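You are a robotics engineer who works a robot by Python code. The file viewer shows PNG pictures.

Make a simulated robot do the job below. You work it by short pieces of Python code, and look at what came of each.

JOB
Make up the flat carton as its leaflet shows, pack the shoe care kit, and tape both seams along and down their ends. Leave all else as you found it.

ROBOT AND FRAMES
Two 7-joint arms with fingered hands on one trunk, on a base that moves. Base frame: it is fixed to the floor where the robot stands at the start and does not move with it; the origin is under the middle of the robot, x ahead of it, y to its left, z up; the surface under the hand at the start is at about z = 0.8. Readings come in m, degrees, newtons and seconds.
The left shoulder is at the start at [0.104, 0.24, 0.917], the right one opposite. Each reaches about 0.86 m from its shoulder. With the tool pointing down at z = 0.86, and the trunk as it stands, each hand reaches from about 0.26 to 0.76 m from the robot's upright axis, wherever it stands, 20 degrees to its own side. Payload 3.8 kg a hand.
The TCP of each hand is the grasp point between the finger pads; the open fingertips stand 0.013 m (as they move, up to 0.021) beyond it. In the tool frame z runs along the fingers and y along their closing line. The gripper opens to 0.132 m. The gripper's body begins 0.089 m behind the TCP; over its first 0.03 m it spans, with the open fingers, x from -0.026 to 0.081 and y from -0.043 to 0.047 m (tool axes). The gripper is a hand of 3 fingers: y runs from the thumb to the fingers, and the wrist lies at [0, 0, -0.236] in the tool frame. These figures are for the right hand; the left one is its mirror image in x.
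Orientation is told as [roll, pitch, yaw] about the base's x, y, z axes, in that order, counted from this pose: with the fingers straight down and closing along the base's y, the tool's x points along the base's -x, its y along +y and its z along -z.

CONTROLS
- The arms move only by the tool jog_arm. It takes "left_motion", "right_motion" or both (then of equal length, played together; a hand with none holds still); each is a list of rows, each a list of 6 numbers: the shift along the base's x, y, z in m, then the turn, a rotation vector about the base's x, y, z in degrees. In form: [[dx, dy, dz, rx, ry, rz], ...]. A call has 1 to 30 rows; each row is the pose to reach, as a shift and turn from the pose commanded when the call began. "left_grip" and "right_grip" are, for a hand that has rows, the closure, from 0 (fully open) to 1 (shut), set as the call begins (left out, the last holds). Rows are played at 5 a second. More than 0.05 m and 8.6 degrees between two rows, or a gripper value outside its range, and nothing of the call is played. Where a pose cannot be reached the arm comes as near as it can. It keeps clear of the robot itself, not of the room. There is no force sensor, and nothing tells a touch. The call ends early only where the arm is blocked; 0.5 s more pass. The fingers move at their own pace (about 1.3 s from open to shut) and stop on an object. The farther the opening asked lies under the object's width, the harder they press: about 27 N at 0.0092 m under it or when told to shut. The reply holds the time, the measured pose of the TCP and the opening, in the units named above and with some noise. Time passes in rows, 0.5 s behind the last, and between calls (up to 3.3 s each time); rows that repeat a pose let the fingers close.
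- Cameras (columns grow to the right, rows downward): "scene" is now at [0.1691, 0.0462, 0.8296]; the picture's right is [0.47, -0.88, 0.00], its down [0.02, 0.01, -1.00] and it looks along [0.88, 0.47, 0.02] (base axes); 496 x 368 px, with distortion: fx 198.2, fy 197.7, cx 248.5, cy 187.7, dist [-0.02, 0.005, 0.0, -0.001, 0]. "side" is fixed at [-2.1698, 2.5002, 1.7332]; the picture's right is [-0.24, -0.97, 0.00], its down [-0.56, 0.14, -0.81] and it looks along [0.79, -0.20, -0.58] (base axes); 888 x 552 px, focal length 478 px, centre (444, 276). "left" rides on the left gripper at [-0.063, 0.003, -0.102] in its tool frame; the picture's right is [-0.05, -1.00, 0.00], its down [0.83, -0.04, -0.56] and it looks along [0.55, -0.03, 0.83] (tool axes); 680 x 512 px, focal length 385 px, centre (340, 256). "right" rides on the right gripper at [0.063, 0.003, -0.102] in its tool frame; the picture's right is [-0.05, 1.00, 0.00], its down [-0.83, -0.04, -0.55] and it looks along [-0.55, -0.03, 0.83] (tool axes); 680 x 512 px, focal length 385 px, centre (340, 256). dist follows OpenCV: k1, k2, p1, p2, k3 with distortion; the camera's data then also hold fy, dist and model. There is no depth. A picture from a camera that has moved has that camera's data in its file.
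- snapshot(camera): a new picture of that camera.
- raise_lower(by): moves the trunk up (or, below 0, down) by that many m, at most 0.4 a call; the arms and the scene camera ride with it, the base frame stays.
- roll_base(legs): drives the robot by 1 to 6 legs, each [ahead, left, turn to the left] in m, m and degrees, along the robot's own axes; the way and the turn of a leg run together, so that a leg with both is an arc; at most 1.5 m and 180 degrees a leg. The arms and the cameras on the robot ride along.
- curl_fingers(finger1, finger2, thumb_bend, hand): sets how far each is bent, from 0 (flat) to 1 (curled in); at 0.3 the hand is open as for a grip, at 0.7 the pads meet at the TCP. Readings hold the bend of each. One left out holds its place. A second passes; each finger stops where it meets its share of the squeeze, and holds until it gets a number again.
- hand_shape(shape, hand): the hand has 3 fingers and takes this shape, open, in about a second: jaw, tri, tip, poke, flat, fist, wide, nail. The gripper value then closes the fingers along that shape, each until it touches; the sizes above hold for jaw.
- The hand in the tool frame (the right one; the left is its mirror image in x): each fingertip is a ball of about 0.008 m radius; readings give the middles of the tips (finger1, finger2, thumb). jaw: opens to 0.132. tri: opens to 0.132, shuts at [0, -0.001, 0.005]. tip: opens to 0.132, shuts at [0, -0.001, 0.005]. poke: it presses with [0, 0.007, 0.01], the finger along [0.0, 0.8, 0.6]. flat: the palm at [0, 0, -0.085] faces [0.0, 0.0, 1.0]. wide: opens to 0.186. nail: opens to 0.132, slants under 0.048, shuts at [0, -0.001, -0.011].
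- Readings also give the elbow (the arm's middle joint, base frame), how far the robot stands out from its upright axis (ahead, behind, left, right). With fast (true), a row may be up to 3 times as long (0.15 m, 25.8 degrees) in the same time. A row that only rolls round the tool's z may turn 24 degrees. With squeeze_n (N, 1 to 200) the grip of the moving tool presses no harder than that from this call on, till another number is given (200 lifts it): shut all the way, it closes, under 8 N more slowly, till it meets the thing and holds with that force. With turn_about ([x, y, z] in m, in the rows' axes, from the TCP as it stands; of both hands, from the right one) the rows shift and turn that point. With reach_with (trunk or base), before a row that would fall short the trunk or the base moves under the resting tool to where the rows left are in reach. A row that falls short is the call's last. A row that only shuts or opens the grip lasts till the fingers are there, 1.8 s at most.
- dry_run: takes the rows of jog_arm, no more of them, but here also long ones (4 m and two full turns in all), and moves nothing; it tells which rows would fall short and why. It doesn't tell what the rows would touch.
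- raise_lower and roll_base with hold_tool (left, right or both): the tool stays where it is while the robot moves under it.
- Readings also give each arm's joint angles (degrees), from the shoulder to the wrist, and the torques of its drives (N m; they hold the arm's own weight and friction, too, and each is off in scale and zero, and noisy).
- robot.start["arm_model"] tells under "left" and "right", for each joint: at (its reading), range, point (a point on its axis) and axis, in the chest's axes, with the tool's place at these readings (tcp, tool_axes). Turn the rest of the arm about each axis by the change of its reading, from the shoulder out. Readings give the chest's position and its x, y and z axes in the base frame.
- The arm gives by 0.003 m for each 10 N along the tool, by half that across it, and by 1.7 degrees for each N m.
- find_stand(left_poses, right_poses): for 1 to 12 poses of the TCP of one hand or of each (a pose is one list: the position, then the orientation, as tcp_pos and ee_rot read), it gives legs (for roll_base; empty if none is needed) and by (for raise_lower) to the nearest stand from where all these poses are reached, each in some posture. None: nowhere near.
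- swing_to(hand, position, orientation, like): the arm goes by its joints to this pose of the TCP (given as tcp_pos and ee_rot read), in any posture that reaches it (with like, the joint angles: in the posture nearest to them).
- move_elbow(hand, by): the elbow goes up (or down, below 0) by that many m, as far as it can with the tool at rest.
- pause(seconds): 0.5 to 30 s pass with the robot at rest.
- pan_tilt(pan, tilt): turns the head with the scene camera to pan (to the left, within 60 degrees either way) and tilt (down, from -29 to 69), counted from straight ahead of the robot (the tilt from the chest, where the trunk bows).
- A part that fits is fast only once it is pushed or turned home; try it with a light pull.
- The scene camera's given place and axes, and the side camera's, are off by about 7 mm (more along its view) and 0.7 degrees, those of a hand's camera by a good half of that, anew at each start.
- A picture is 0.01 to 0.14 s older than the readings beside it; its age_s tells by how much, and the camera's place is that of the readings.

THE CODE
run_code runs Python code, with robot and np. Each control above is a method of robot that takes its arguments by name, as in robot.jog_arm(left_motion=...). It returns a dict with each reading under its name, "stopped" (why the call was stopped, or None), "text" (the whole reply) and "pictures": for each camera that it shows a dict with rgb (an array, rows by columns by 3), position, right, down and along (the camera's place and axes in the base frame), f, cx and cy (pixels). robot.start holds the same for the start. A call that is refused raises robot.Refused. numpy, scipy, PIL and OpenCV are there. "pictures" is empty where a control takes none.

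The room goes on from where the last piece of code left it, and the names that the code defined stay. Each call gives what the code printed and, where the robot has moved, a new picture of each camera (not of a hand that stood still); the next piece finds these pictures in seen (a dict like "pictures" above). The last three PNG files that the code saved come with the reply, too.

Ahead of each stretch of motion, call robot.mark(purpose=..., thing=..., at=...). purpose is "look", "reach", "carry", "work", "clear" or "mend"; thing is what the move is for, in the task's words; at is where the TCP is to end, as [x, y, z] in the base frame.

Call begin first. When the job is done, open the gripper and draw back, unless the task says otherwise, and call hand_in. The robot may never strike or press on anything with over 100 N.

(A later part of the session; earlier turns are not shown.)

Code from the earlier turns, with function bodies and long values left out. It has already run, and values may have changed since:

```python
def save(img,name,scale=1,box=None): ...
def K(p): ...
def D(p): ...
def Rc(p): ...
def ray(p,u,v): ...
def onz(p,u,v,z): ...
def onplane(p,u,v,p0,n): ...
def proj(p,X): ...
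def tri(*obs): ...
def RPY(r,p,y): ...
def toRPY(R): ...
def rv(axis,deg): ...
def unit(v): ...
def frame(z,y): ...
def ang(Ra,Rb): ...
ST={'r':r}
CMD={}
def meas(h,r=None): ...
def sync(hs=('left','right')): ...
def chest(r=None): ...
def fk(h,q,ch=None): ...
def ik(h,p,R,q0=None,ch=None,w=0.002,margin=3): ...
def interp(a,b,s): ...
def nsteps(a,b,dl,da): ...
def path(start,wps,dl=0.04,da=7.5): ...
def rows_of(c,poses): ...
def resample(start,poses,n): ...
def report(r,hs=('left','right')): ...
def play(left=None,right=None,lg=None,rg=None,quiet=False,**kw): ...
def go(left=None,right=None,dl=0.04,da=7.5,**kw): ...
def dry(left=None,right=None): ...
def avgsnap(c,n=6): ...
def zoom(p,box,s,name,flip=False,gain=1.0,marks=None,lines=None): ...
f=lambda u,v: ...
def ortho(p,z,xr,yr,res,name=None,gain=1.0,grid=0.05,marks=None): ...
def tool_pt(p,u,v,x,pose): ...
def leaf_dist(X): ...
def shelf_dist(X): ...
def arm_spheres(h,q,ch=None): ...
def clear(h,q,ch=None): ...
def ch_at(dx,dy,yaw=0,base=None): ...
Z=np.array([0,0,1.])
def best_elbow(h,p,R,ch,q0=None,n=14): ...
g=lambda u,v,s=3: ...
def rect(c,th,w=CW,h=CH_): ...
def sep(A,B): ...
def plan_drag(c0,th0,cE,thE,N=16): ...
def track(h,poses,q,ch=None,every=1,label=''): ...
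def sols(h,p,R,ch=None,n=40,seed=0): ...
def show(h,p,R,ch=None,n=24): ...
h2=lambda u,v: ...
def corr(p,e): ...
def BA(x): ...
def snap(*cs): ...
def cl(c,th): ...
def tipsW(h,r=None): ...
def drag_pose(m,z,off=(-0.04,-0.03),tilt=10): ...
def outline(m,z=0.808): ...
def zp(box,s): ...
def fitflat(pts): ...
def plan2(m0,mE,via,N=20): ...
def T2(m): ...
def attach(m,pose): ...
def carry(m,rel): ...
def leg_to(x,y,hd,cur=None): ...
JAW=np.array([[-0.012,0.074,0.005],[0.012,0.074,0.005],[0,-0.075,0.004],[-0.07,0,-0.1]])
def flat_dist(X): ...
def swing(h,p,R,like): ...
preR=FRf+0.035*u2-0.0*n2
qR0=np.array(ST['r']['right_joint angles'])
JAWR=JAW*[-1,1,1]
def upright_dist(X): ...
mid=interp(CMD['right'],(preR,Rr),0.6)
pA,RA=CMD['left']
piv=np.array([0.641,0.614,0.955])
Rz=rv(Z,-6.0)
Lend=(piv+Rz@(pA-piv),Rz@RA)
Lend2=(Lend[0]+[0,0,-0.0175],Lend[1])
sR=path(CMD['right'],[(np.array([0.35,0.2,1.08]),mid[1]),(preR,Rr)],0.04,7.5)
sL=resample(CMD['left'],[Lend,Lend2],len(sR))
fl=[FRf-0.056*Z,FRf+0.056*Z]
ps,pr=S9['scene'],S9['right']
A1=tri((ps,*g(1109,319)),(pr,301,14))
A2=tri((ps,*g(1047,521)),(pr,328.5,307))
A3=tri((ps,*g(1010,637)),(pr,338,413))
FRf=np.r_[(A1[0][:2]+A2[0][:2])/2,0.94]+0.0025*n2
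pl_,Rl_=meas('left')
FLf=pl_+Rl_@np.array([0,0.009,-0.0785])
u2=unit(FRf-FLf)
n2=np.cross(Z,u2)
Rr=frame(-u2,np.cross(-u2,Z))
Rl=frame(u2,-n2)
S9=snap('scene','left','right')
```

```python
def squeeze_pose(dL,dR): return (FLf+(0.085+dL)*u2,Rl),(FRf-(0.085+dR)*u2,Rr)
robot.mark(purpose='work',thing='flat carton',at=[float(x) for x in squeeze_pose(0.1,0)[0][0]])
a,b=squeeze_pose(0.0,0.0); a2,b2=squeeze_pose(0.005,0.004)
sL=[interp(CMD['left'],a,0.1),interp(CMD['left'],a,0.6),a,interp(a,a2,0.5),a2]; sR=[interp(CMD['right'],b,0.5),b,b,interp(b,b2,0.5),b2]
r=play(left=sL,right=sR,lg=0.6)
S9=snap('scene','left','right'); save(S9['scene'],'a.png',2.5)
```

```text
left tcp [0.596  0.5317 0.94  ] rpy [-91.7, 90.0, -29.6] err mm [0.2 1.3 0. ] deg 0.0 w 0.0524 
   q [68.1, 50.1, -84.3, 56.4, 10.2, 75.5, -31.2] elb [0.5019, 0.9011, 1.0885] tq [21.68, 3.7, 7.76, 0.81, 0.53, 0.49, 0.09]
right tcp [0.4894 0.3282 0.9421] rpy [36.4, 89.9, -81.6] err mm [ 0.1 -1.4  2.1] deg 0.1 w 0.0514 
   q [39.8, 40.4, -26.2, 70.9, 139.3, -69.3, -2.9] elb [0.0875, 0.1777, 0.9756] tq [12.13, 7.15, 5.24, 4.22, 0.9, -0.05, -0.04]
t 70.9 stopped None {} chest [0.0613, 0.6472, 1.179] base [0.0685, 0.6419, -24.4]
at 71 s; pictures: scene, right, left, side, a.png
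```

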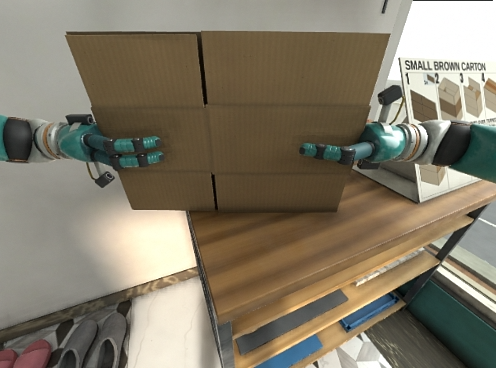

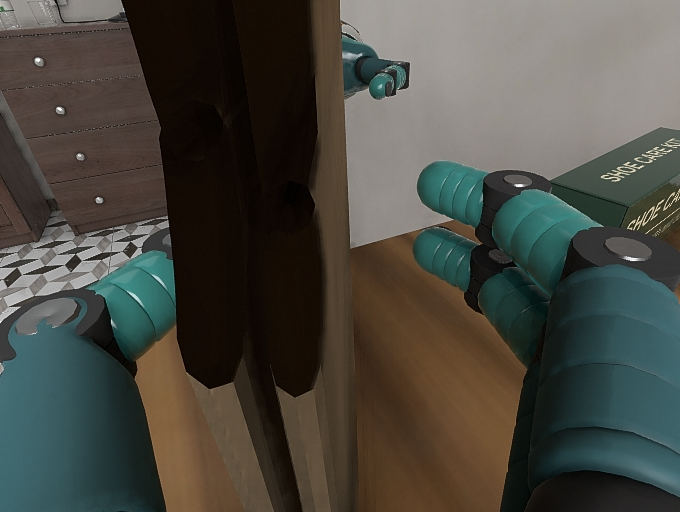

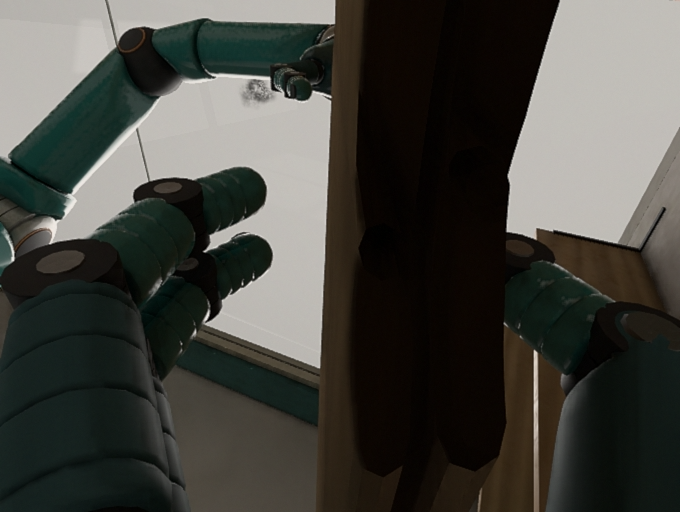

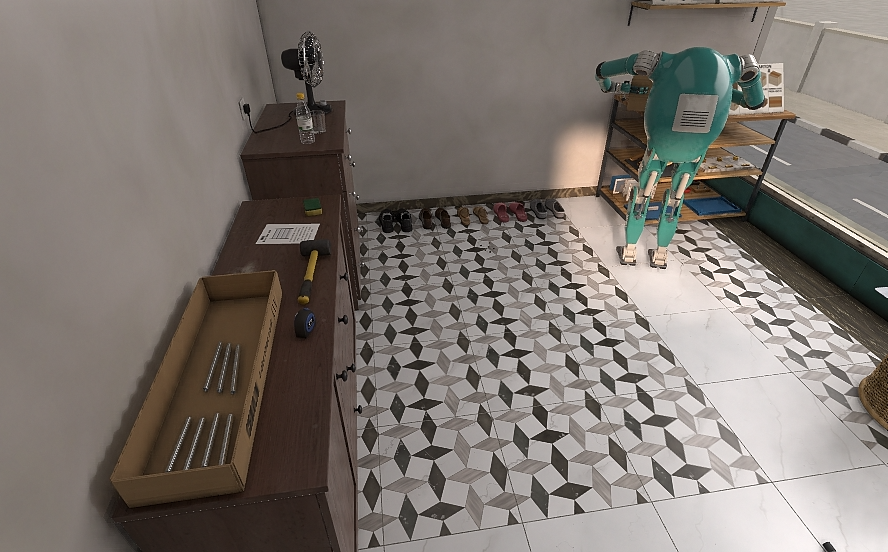

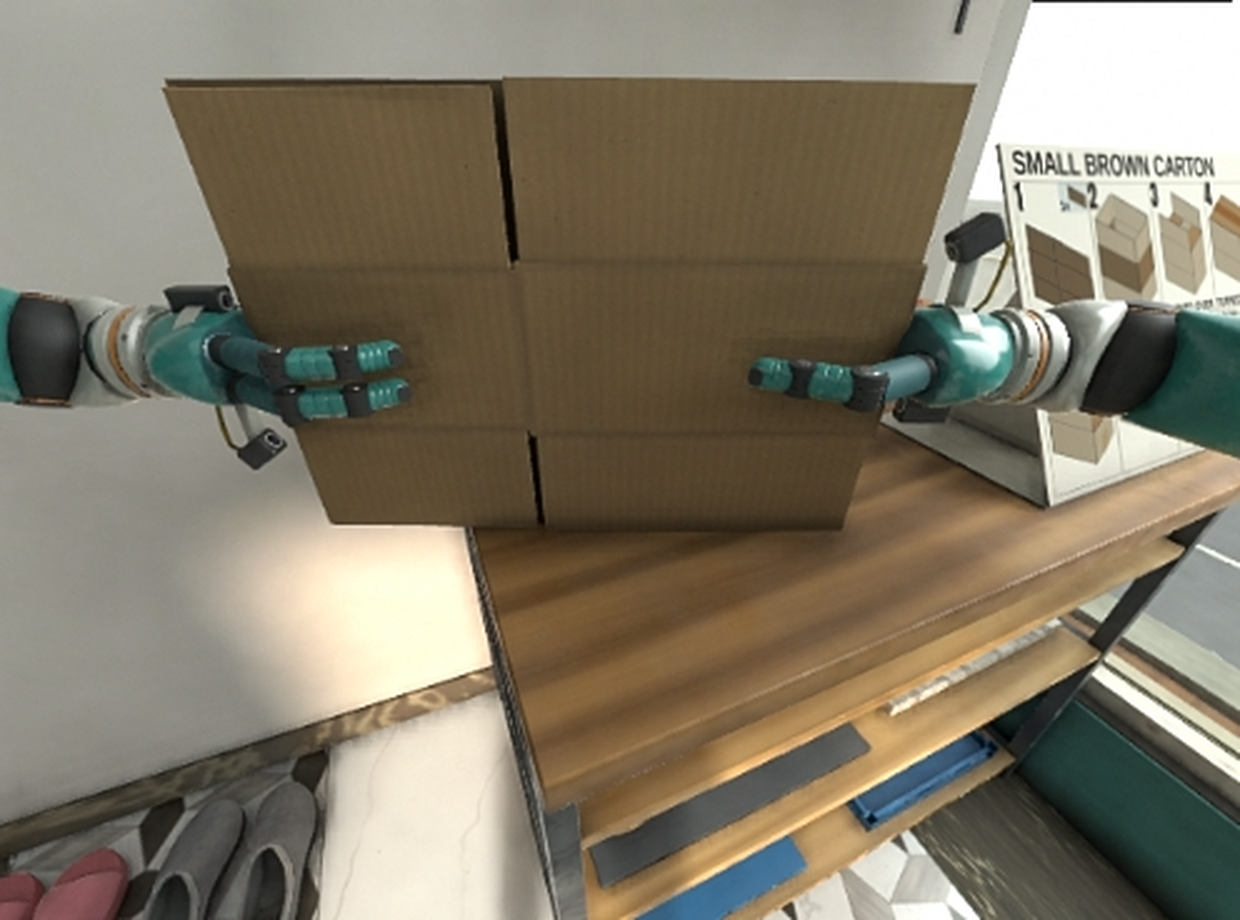

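```python
def sq(dL,dR,n,g=None):
    a,b=squeeze_pose(dL,dR); return play(left=resample(CMD['left'],[a],n),right=resample(CMD['right'],[b],n),lg=g,rg=g)
r=sq(0.015,0.004,4,0.35)
for h,s in (('left',1),('right',-1)): print(h,'give along',round(float((CMD[h][0]-meas(h)[0])@u2*s*1000),1))
S9=snap('scene','left','right'); save(S9['scene'],'a.png',2)
```

```text
left tcp [0.5935 0.5244 0.9397] rpy [-26.9, 89.9, 35.2] err mm [ 2.4  2.9 -0.3] deg 0.1 w 0.0848 
   q [69.0, 49.6, -86.3, 56.6, 12.0, 74.7, -32.1] elb [0.5032, 0.896, 1.0936] tq [23.22, 0.36, 8.58, 4.5, 0.48, 0.33, 0.12]
right tcp [0.4888 0.3253 0.9421] rpy [4.0, 89.8, -114.3] err mm [-0.5 -4.3  2.1] deg 0.4 w 0.0833 
   q [39.6, 40.6, -26.0, 70.4, 139.4, -69.6, -3.1] elb [0.0849, 0.1792, 0.9792] tq [13.05, 3.89, 3.32, 5.91, 0.79, -0.08, 0.0]
t 72.0 stopped None {} chest [0.0608, 0.6474, 1.1795] base [0.0685, 0.6418, -24.4]
left give along 3.6
right give along 4.0
at 72 s; pictures: scene, right, left, side, a.png
```

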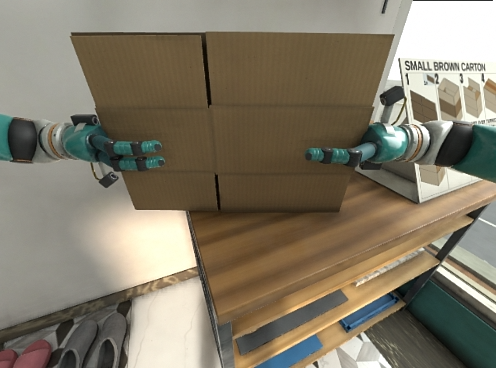

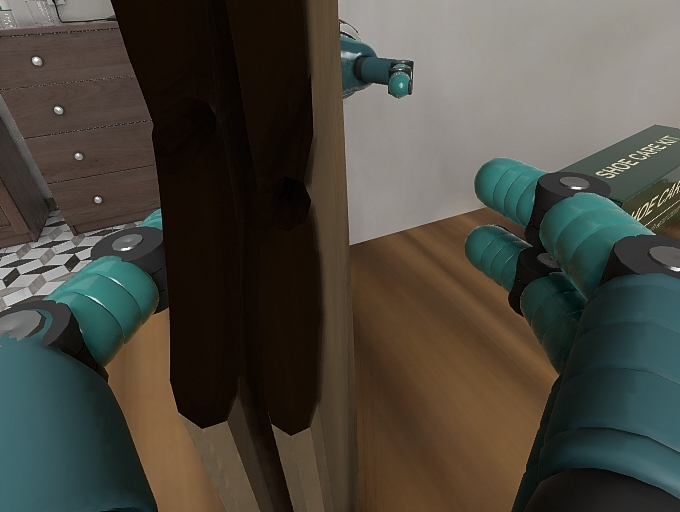

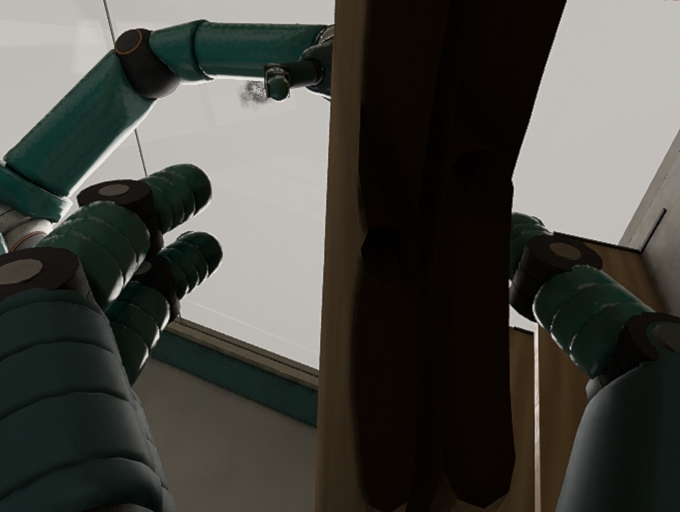

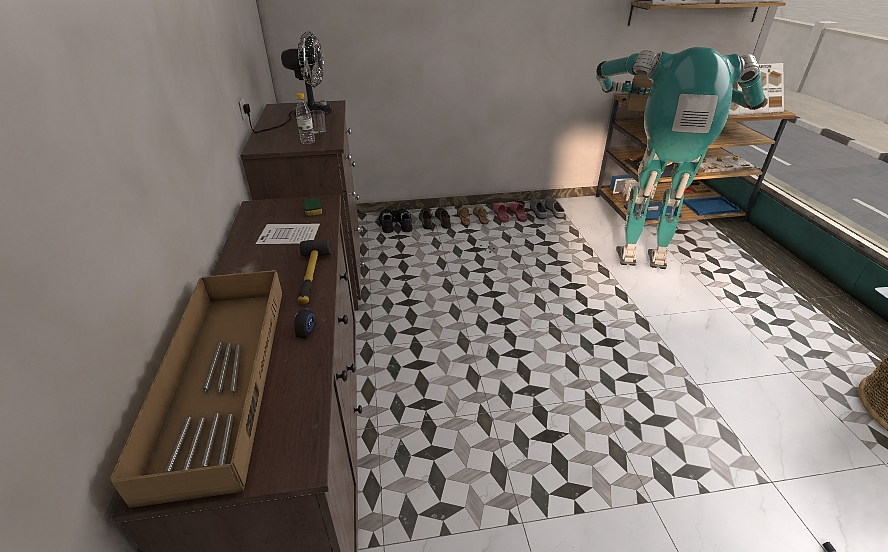

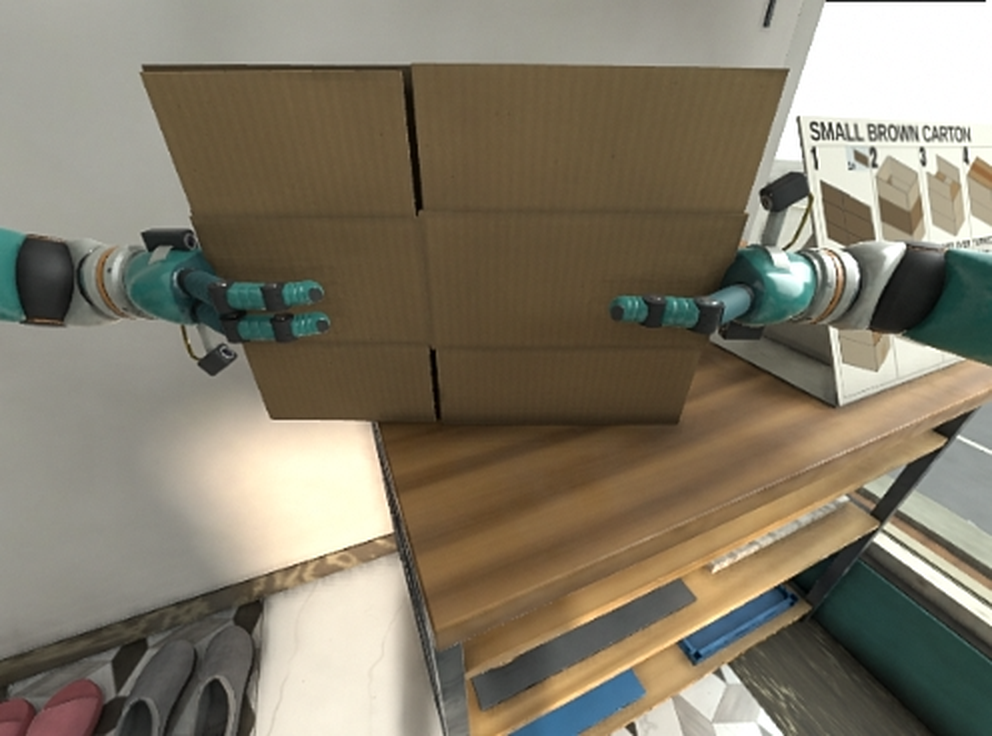

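```python
def give():
    return [round(float((CMD[h][0]-meas(h)[0])@u2*s*1000),1) for h,s in (('left',1),('right',-1))]
r=sq(0.021,0.007,3); print(give())
S10=snap('scene','left','right')
zoom(S10['right'],(130,0,430,512),2,'a.png',gain=2); zoom(S10['left'],(280,0,580,512),2,'b.png',gain=3)
```

```text
left tcp [0.5937 0.5232 0.9384] rpy [-8.1, 89.8, 54.4] err mm [ 5.4  7.  -1.6] deg 0.5 w 0.0848 
   q [69.0, 49.6, -86.2, 57.0, 11.9, 74.1, -32.1] elb [0.5032, 0.896, 1.0936] tq [24.32, -2.36, 8.68, 7.99, 0.42, 0.3, 0.08]
right tcp [0.4891 0.3242 0.9402] rpy [-0.1, 89.7, -118.5] err mm [-1.6 -8.   0.2] deg 0.5 w 0.0836 
   q [39.6, 40.7, -26.0, 70.3, 139.3, -69.6, -3.0] elb [0.0849, 0.1792, 0.9792] tq [13.86, 0.48, 1.83, 7.45, 0.76, -0.11, -0.05]
t 72.9 stopped None {} chest [0.0607, 0.6476, 1.1795] base [0.0685, 0.6419, -24.4]
[8.7, 7.8]
at 73 s; pictures: scene, right, left, side, a.png, b.png
```

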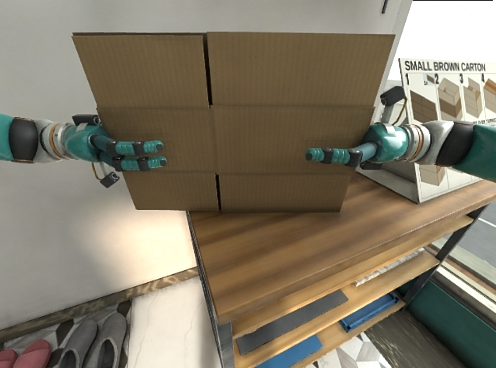

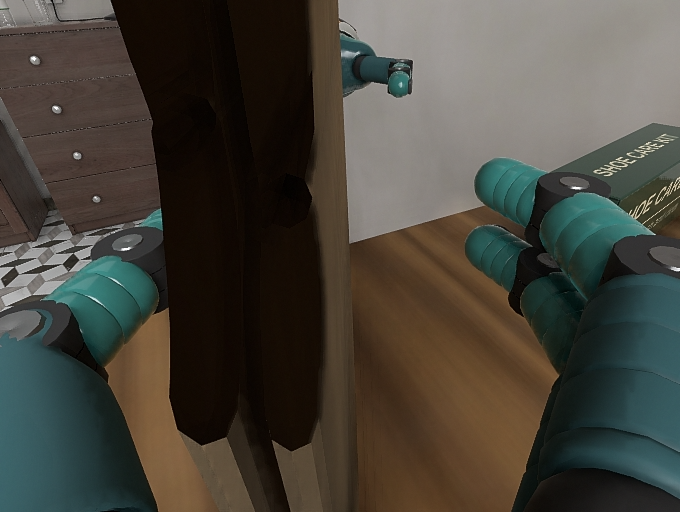

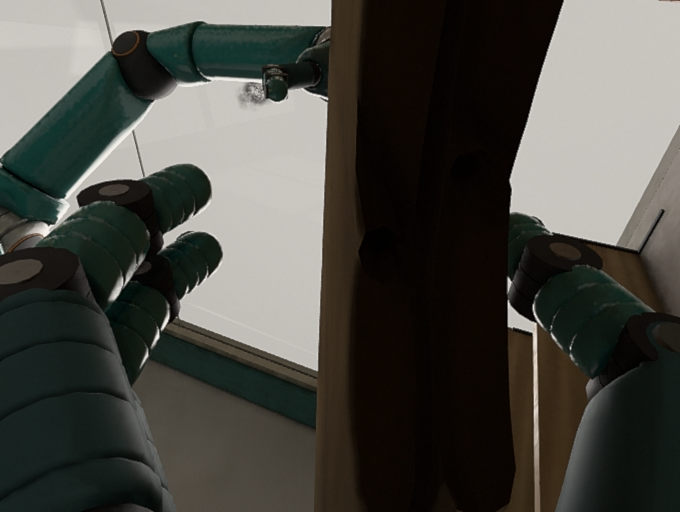

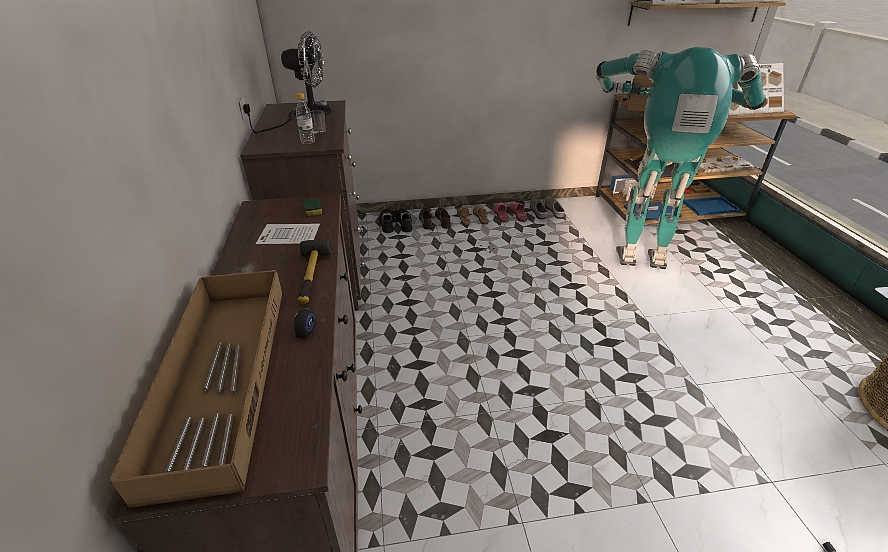

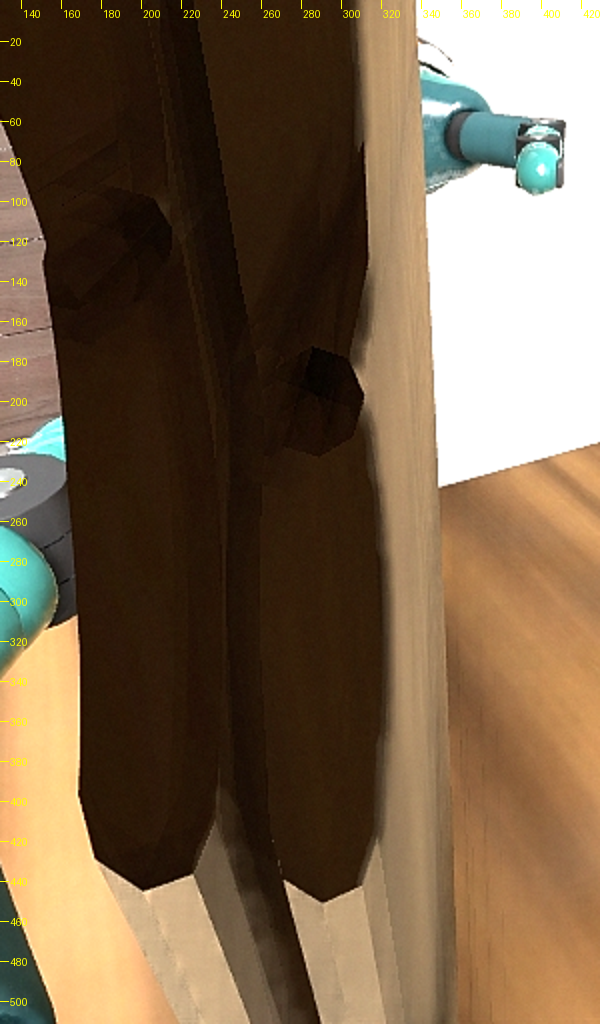

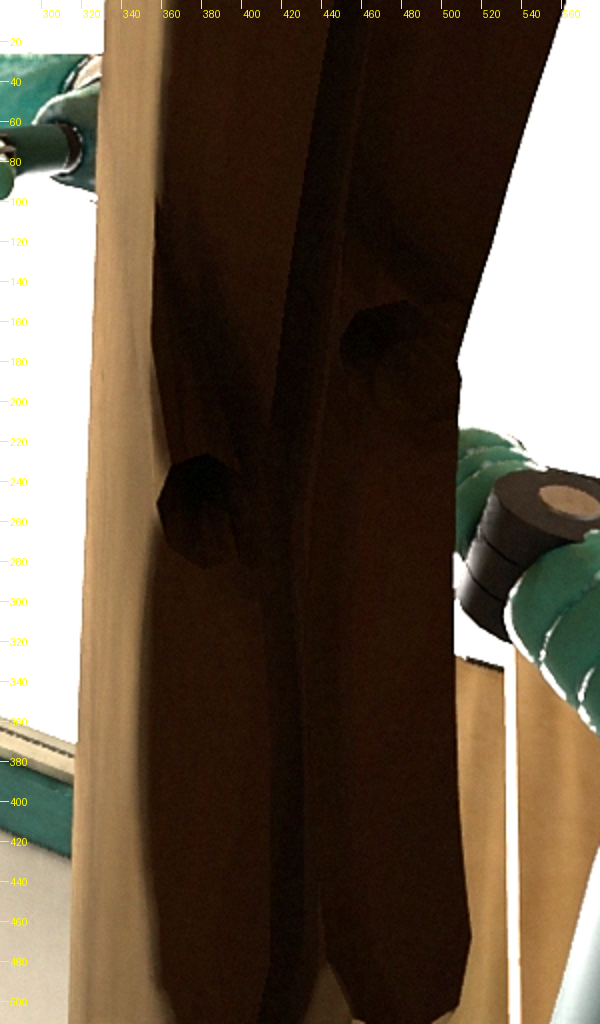

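```python
robot.mark(purpose='mend',thing='flat carton',at=[float(x) for x in squeeze_pose(0.008,0.002)[0][0]])
a,b=squeeze_pose(0.008,0.002)
play(left=resample(CMD['left'],[a],3)+[a]*2,right=resample(CMD['right'],[b],3)+[b]*2,lg=1.0)
print(give(),ST['r']['left_fingertips'])
mid_top=FLf+0.205*u2; Rtop=frame(-Z,Rr[:,1]); print(Rtop[:,0],toRPY(Rtop))
Rh=lambda s:interp((b[0],Rr),(b[0],Rtop),s)[1]
wp=[(FRf+[0,0,0.05]-0.04*u2,Rh(0.0)),(FRf+[0,0,0.13]-0.02*u2,Rh(0.25)),(FRf+[0,0,0.19]-0.07*u2,Rh(0.6)),(np.r_[mid_top[:2],1.125],Rtop)]
wp=[(b[0]+0.035*u2,Rr)]+wp
sR=path(CMD['right'],wp); _=track('right',sR,ST['r']['right_joint angles'],every=4)
def body_clear(seq):
    out=[]
    for p,R in seq:
        X=p+np.array([[0.028,0,-0.085],[-0.028,0,-0.085],[0.081,0,-0.089],[0.06,0,-0.089],[-0.045,0,-0.1]])@R.T; d=X-FRf
        out.append(np.maximum(d@u2,d[:,2]-0.143).min())
    return np.round(out,3)
print(body_clear(sR)); print(dry(right=sR))
```

```text
left tcp [0.5943 0.5281 0.9395] rpy [-157.8, 89.8, -95.6] err mm [-0.1  0.4 -0.5] deg 0.2 w 0.0546 
   q [68.8, 49.9, -86.0, 56.5, 11.7, 75.2, -32.0] elb [0.5023, 0.8992, 1.0913] tq [21.21, 3.39, 7.86, 1.39, 0.55, 0.41, 0.08]
right tcp [0.4874 0.3263 0.9407] rpy [9.4, 89.8, -108.7] err mm [-0.9 -1.5  0.7] deg 0.3 w 0.0836 
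   q [39.5, 40.5, -26.0, 70.7, 139.2, -69.5, -3.0] elb [0.0864, 0.177, 0.9766] tq [12.76, 6.02, 4.74, 4.45, 0.8, -0.11, -0.05]
t 74.4 stopped None {} chest [0.0607, 0.6474, 1.1795] base [0.0685, 0.6418, -24.4]
[0.3, 1.8] [[-0.0123, 0.0352, 0.0062], [0.0124, 0.0342, 0.0063], [-0.0001, -0.0372, 0.0039]]
[ 0.4686  0.8834 -0.    ] [   0.        0.     -117.9432]
 0 [ 39.  42. -25.  68. 141. -74.  -5.] 0.0 0.0 {'leaf': 0.035, 'shelf': 0.441, 'table': 0.09} elb [0.08 0.17 0.98]
 4 [ 47.  59. -26.  84. 136. -69.  17.] 0.0 0.0 {'leaf': 0.104, 'shelf': 0.359, 'table': 0.222} elb [0.06 0.12 1.07]
 8 [ 70.  65. -38.  89. 120. -77.  42.] 0.0 0.0 {'leaf': 0.17, 'shelf': 0.29, 'table': 0.325} elb [0.11 0.11 1.17]
 12 [ 95.  50. -53.  83. 105. -92.  60.] 0.0 0.0 {'leaf': 0.26, 'shelf': 0.232, 'table': 0.374} elb [0.21 0.17 1.24]
 15 [ 111.   28.  -65.   61.   98. -105.   62.] 0.0 0.0 {'leaf': 0.34, 'shelf': 0.168, 'table': 0.378} elb [0.29 0.29 1.28]
[0.033 0.039 0.045 0.044 0.044 0.048 0.058 0.046 0.055 0.079 0.099 0.107 0.114 0.119 0.124 0.127]
every row is in reach
right fingertips at the last pose, as now bent (base frame): [[0.593, 0.415, 1.121], [0.582, 0.394, 1.121], [0.496, 0.453, 1.122]]
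at 76 s; pictures: scene, right, left, side
```

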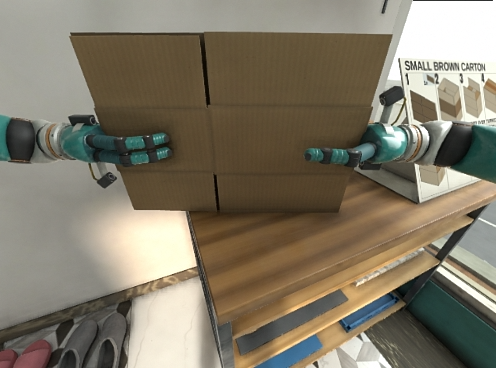

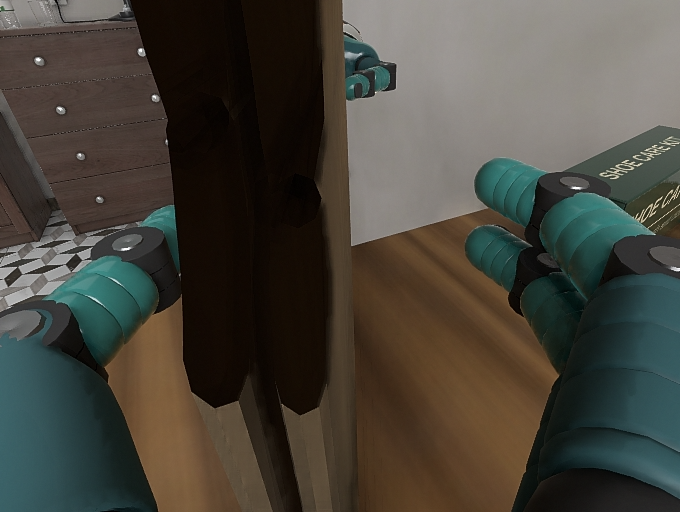

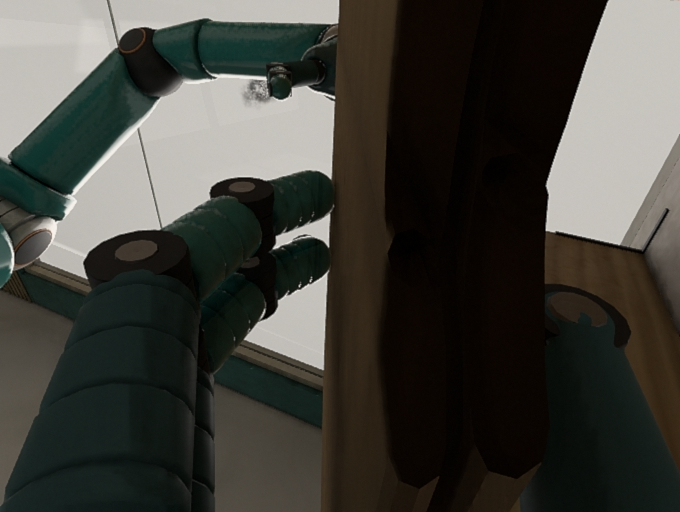

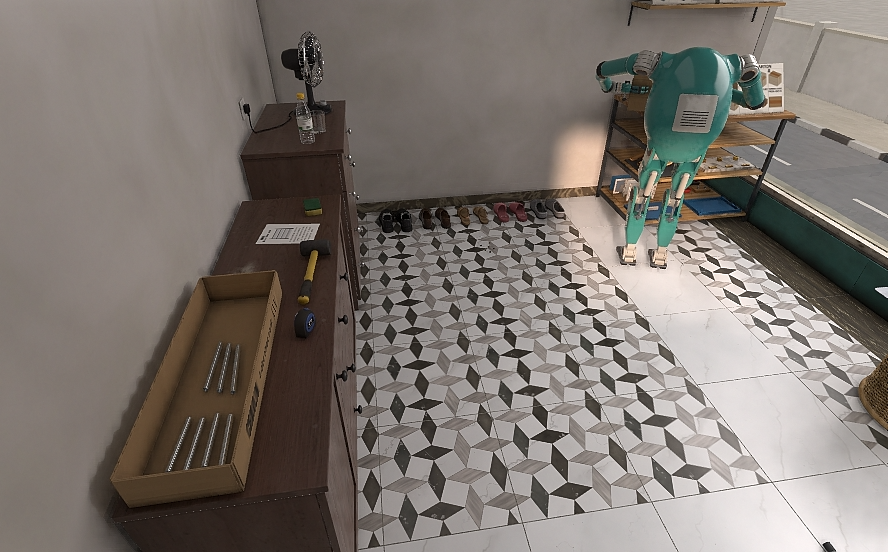

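```python
robot.mark(purpose='mend',thing='flat carton',at=[float(x) for x in sR[-1][0]])
play(right=sR[:-4],quiet=True)
r=play(right=sR[-4:],rg=0.8)
print(r['left_gripper_width'],r['left_fingertips'],r['left_tcp_pos'])
S11=snap('scene','right'); zoom(S11['right'],(0,0,680,512),2,'a.png',gain=1.2); zoom(S11['scene'],(140,0,300,120),7,'b.png')
```

```text
right tcp [0.5407 0.4298 1.1258] rpy [-0.1, -0.4, -118.1] err mm [-1.2  1.   0.8] deg 0.4 w 0.0289 
   q [110.7, 27.7, -65.2, 61.4, 97.8, -105.4, 62.8] elb [0.2906, 0.2924, 1.2829] tq [16.12, 6.47, 5.66, -0.58, -0.14, 0.13, 0.06]
t 80.2 stopped None {} chest [0.0608, 0.6475, 1.1794] base [0.0685, 0.6419, -24.4]
0.0079 [[-0.0114, 0.0119, 0.0054], [0.0123, 0.0124, 0.0048], [0.0004, -0.0096, 0.0029]] [0.5939, 0.5278, 0.9393]
at 80 s; pictures: scene, right, left, side, a.png, b.png
```

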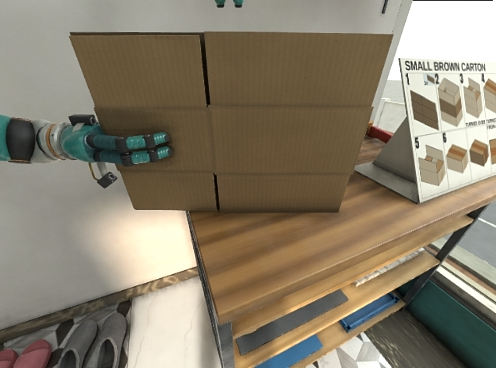

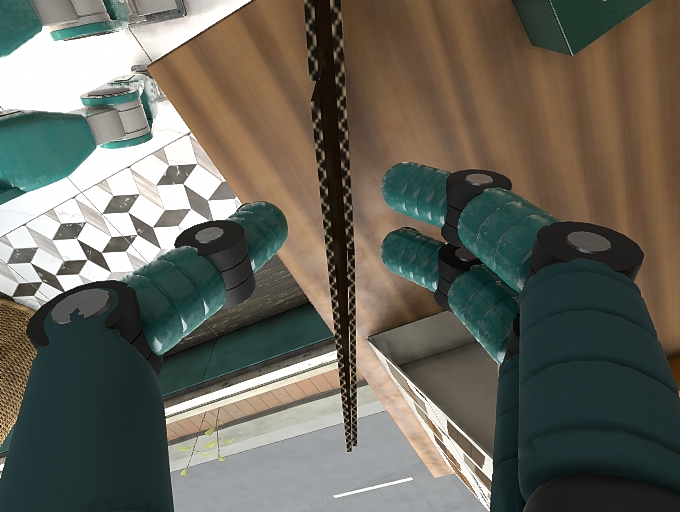

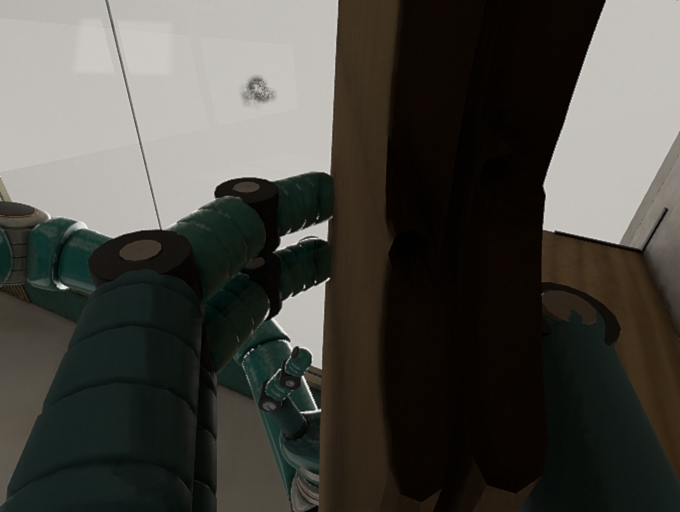

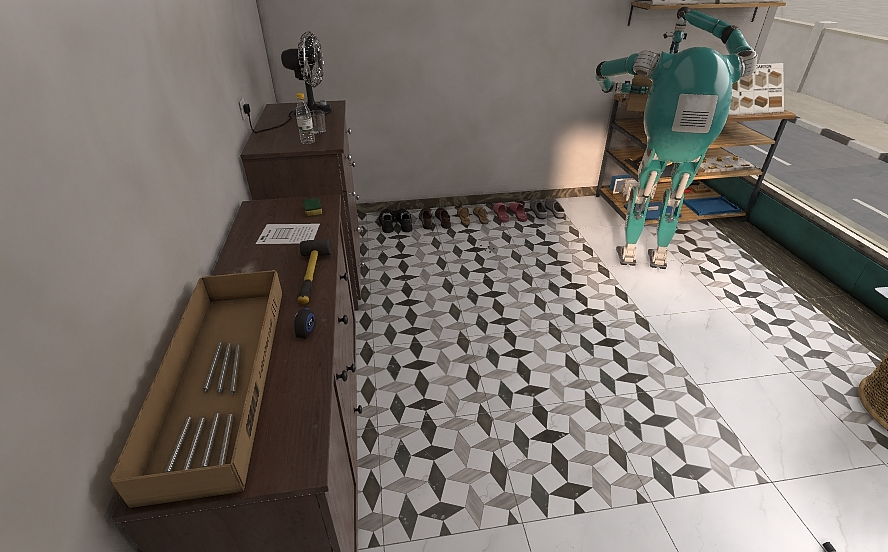

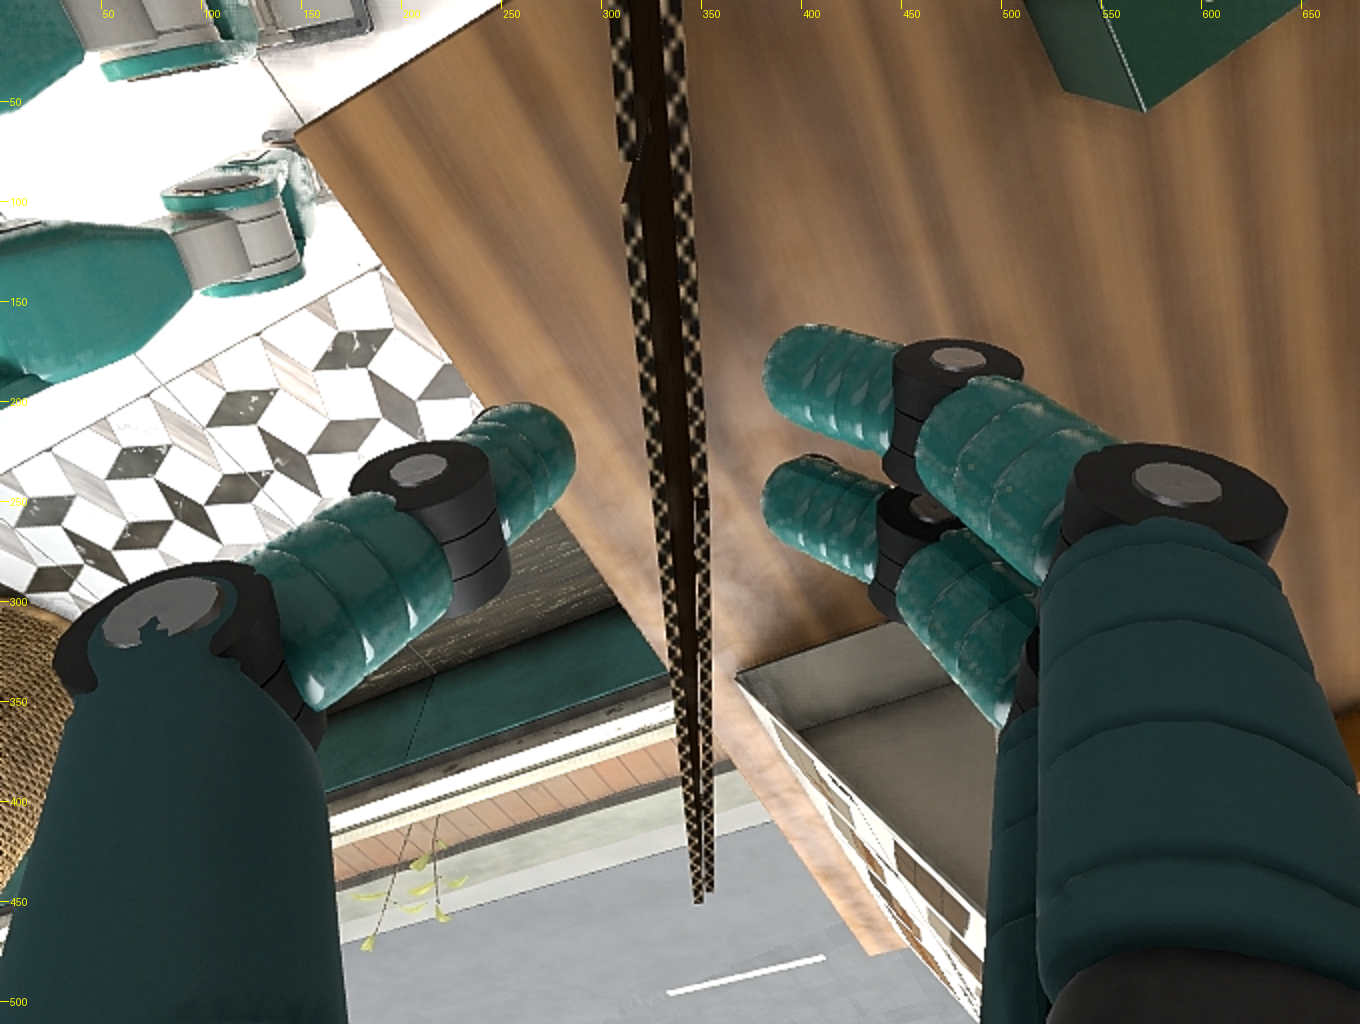

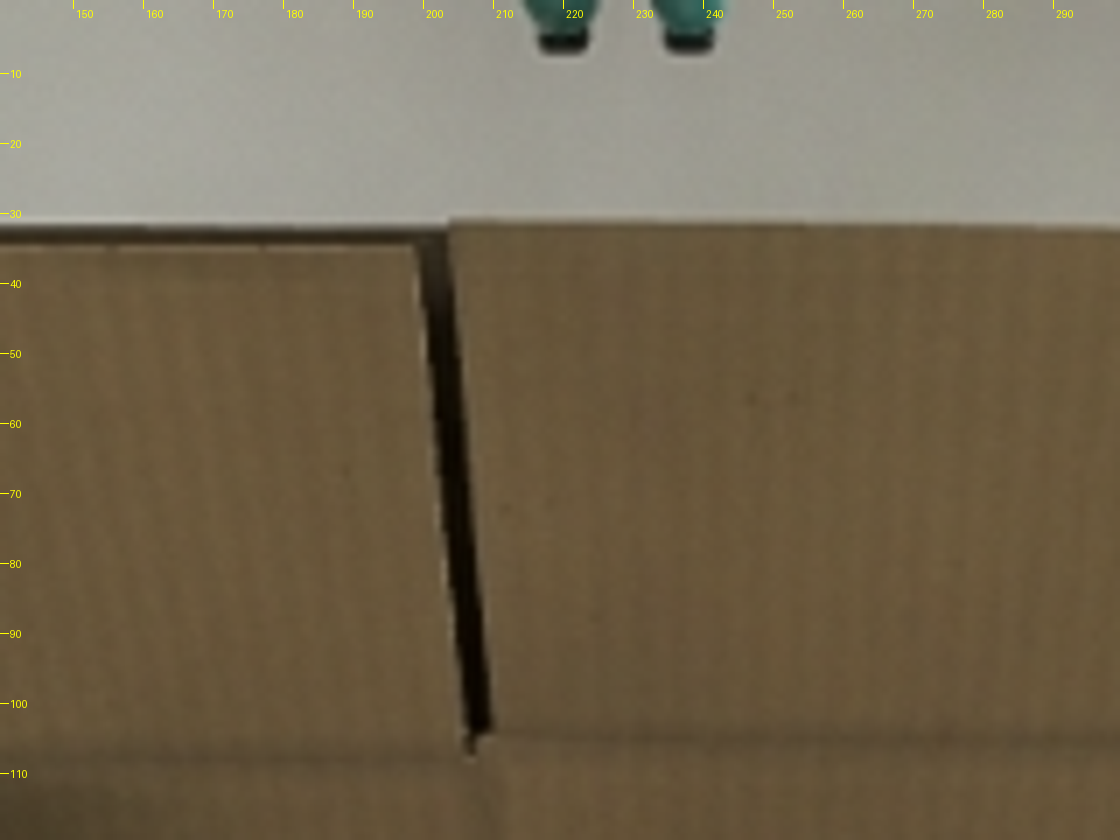

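```python
pr,ps=S11['right'],S11['scene']
tp=tri((pr,315,101),(ps,203.5,30.7)); print(tp)
pR,RR=meas('right')
for z in (1.082,1.085):
    print(z,[np.round(RR.T@(onz(pr,*uv,z)-pR),4) for uv in ((315,101),(321,170),(345,170),(333,286),(350.5,286),(349,450))])
ztop=1.083
cmid=(onz(pr,321,170,ztop)+onz(pr,345,170,ztop))/2; sl=onz(pr,315,101,ztop); cmid=cmid+u2*(0.032-(cmid-sl)@u2); print(cmid)
off=CMD['right'][0]-pR; off[2]=0
Rt2=rv(u2,0)@Rtop
pT=cmid+off+[0,0,0.013]
robot.mark(purpose='work',thing='flat carton',at=[float(x) for x in pT])
r=play(right=resample(CMD['right'],[(pT+[0,0,0.006],Rt2)],4)+[(pT+[0,0,0.006],Rt2)]*2,rg=0.99)
print(r['right_fingertips'],r['right_gripper_width'])
S12=snap('scene','right'); zoom(S12['right'],(230,80,450,330),4,'a.png',gain=1.4); zoom(S12['scene'],(180,0,280,70),10,'b.png')
```

```text
(array([0.5495, 0.4599, 1.0826]), [0.0002, 0.0002])
1.082 [array([ 0.0311, -0.0064,  0.0436]), array([ 0.005 , -0.0063,  0.0438]), array([0.0045, 0.0033, 0.0438]), array([-0.0542, -0.0049,  0.0442]), array([-0.0546,  0.0035,  0.0442]), array([-0.2016, -0.0023,  0.0452])]
1.085 [array([ 0.0317, -0.0062,  0.0406]), array([ 0.0061, -0.006 ,  0.0408]), array([0.0057, 0.0033, 0.0408]), array([-0.0518, -0.0047,  0.0412]), array([-0.0522,  0.0035,  0.0412]), array([-0.1962, -0.0022,  0.0422])]
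[0.5389 0.4296 1.083 ]
right tcp [0.5402 0.4269 1.1024] rpy [0.1, -0.2, -117.9] err mm [ 0.1 -1.7  0.4] deg 0.2 w 0.0 
   q [109.0, 28.7, -67.2, 64.4, 98.1, -102.4, 63.8] elb [0.2892, 0.2859, 1.2714] tq [16.3, 5.7, 5.78, -0.56, -0.04, -0.01, -0.01]
t 81.9 stopped None {} chest [0.0609, 0.6473, 1.1793] base [0.0685, 0.6418, -24.4]
[[0.0121, 0.0014, 0.0043], [-0.0117, 0.0016, 0.0037], [-0.0004, -0.0006, 0.0009]] 0.0
at 82 s; pictures: scene, right, left, side, a.png, b.png
```

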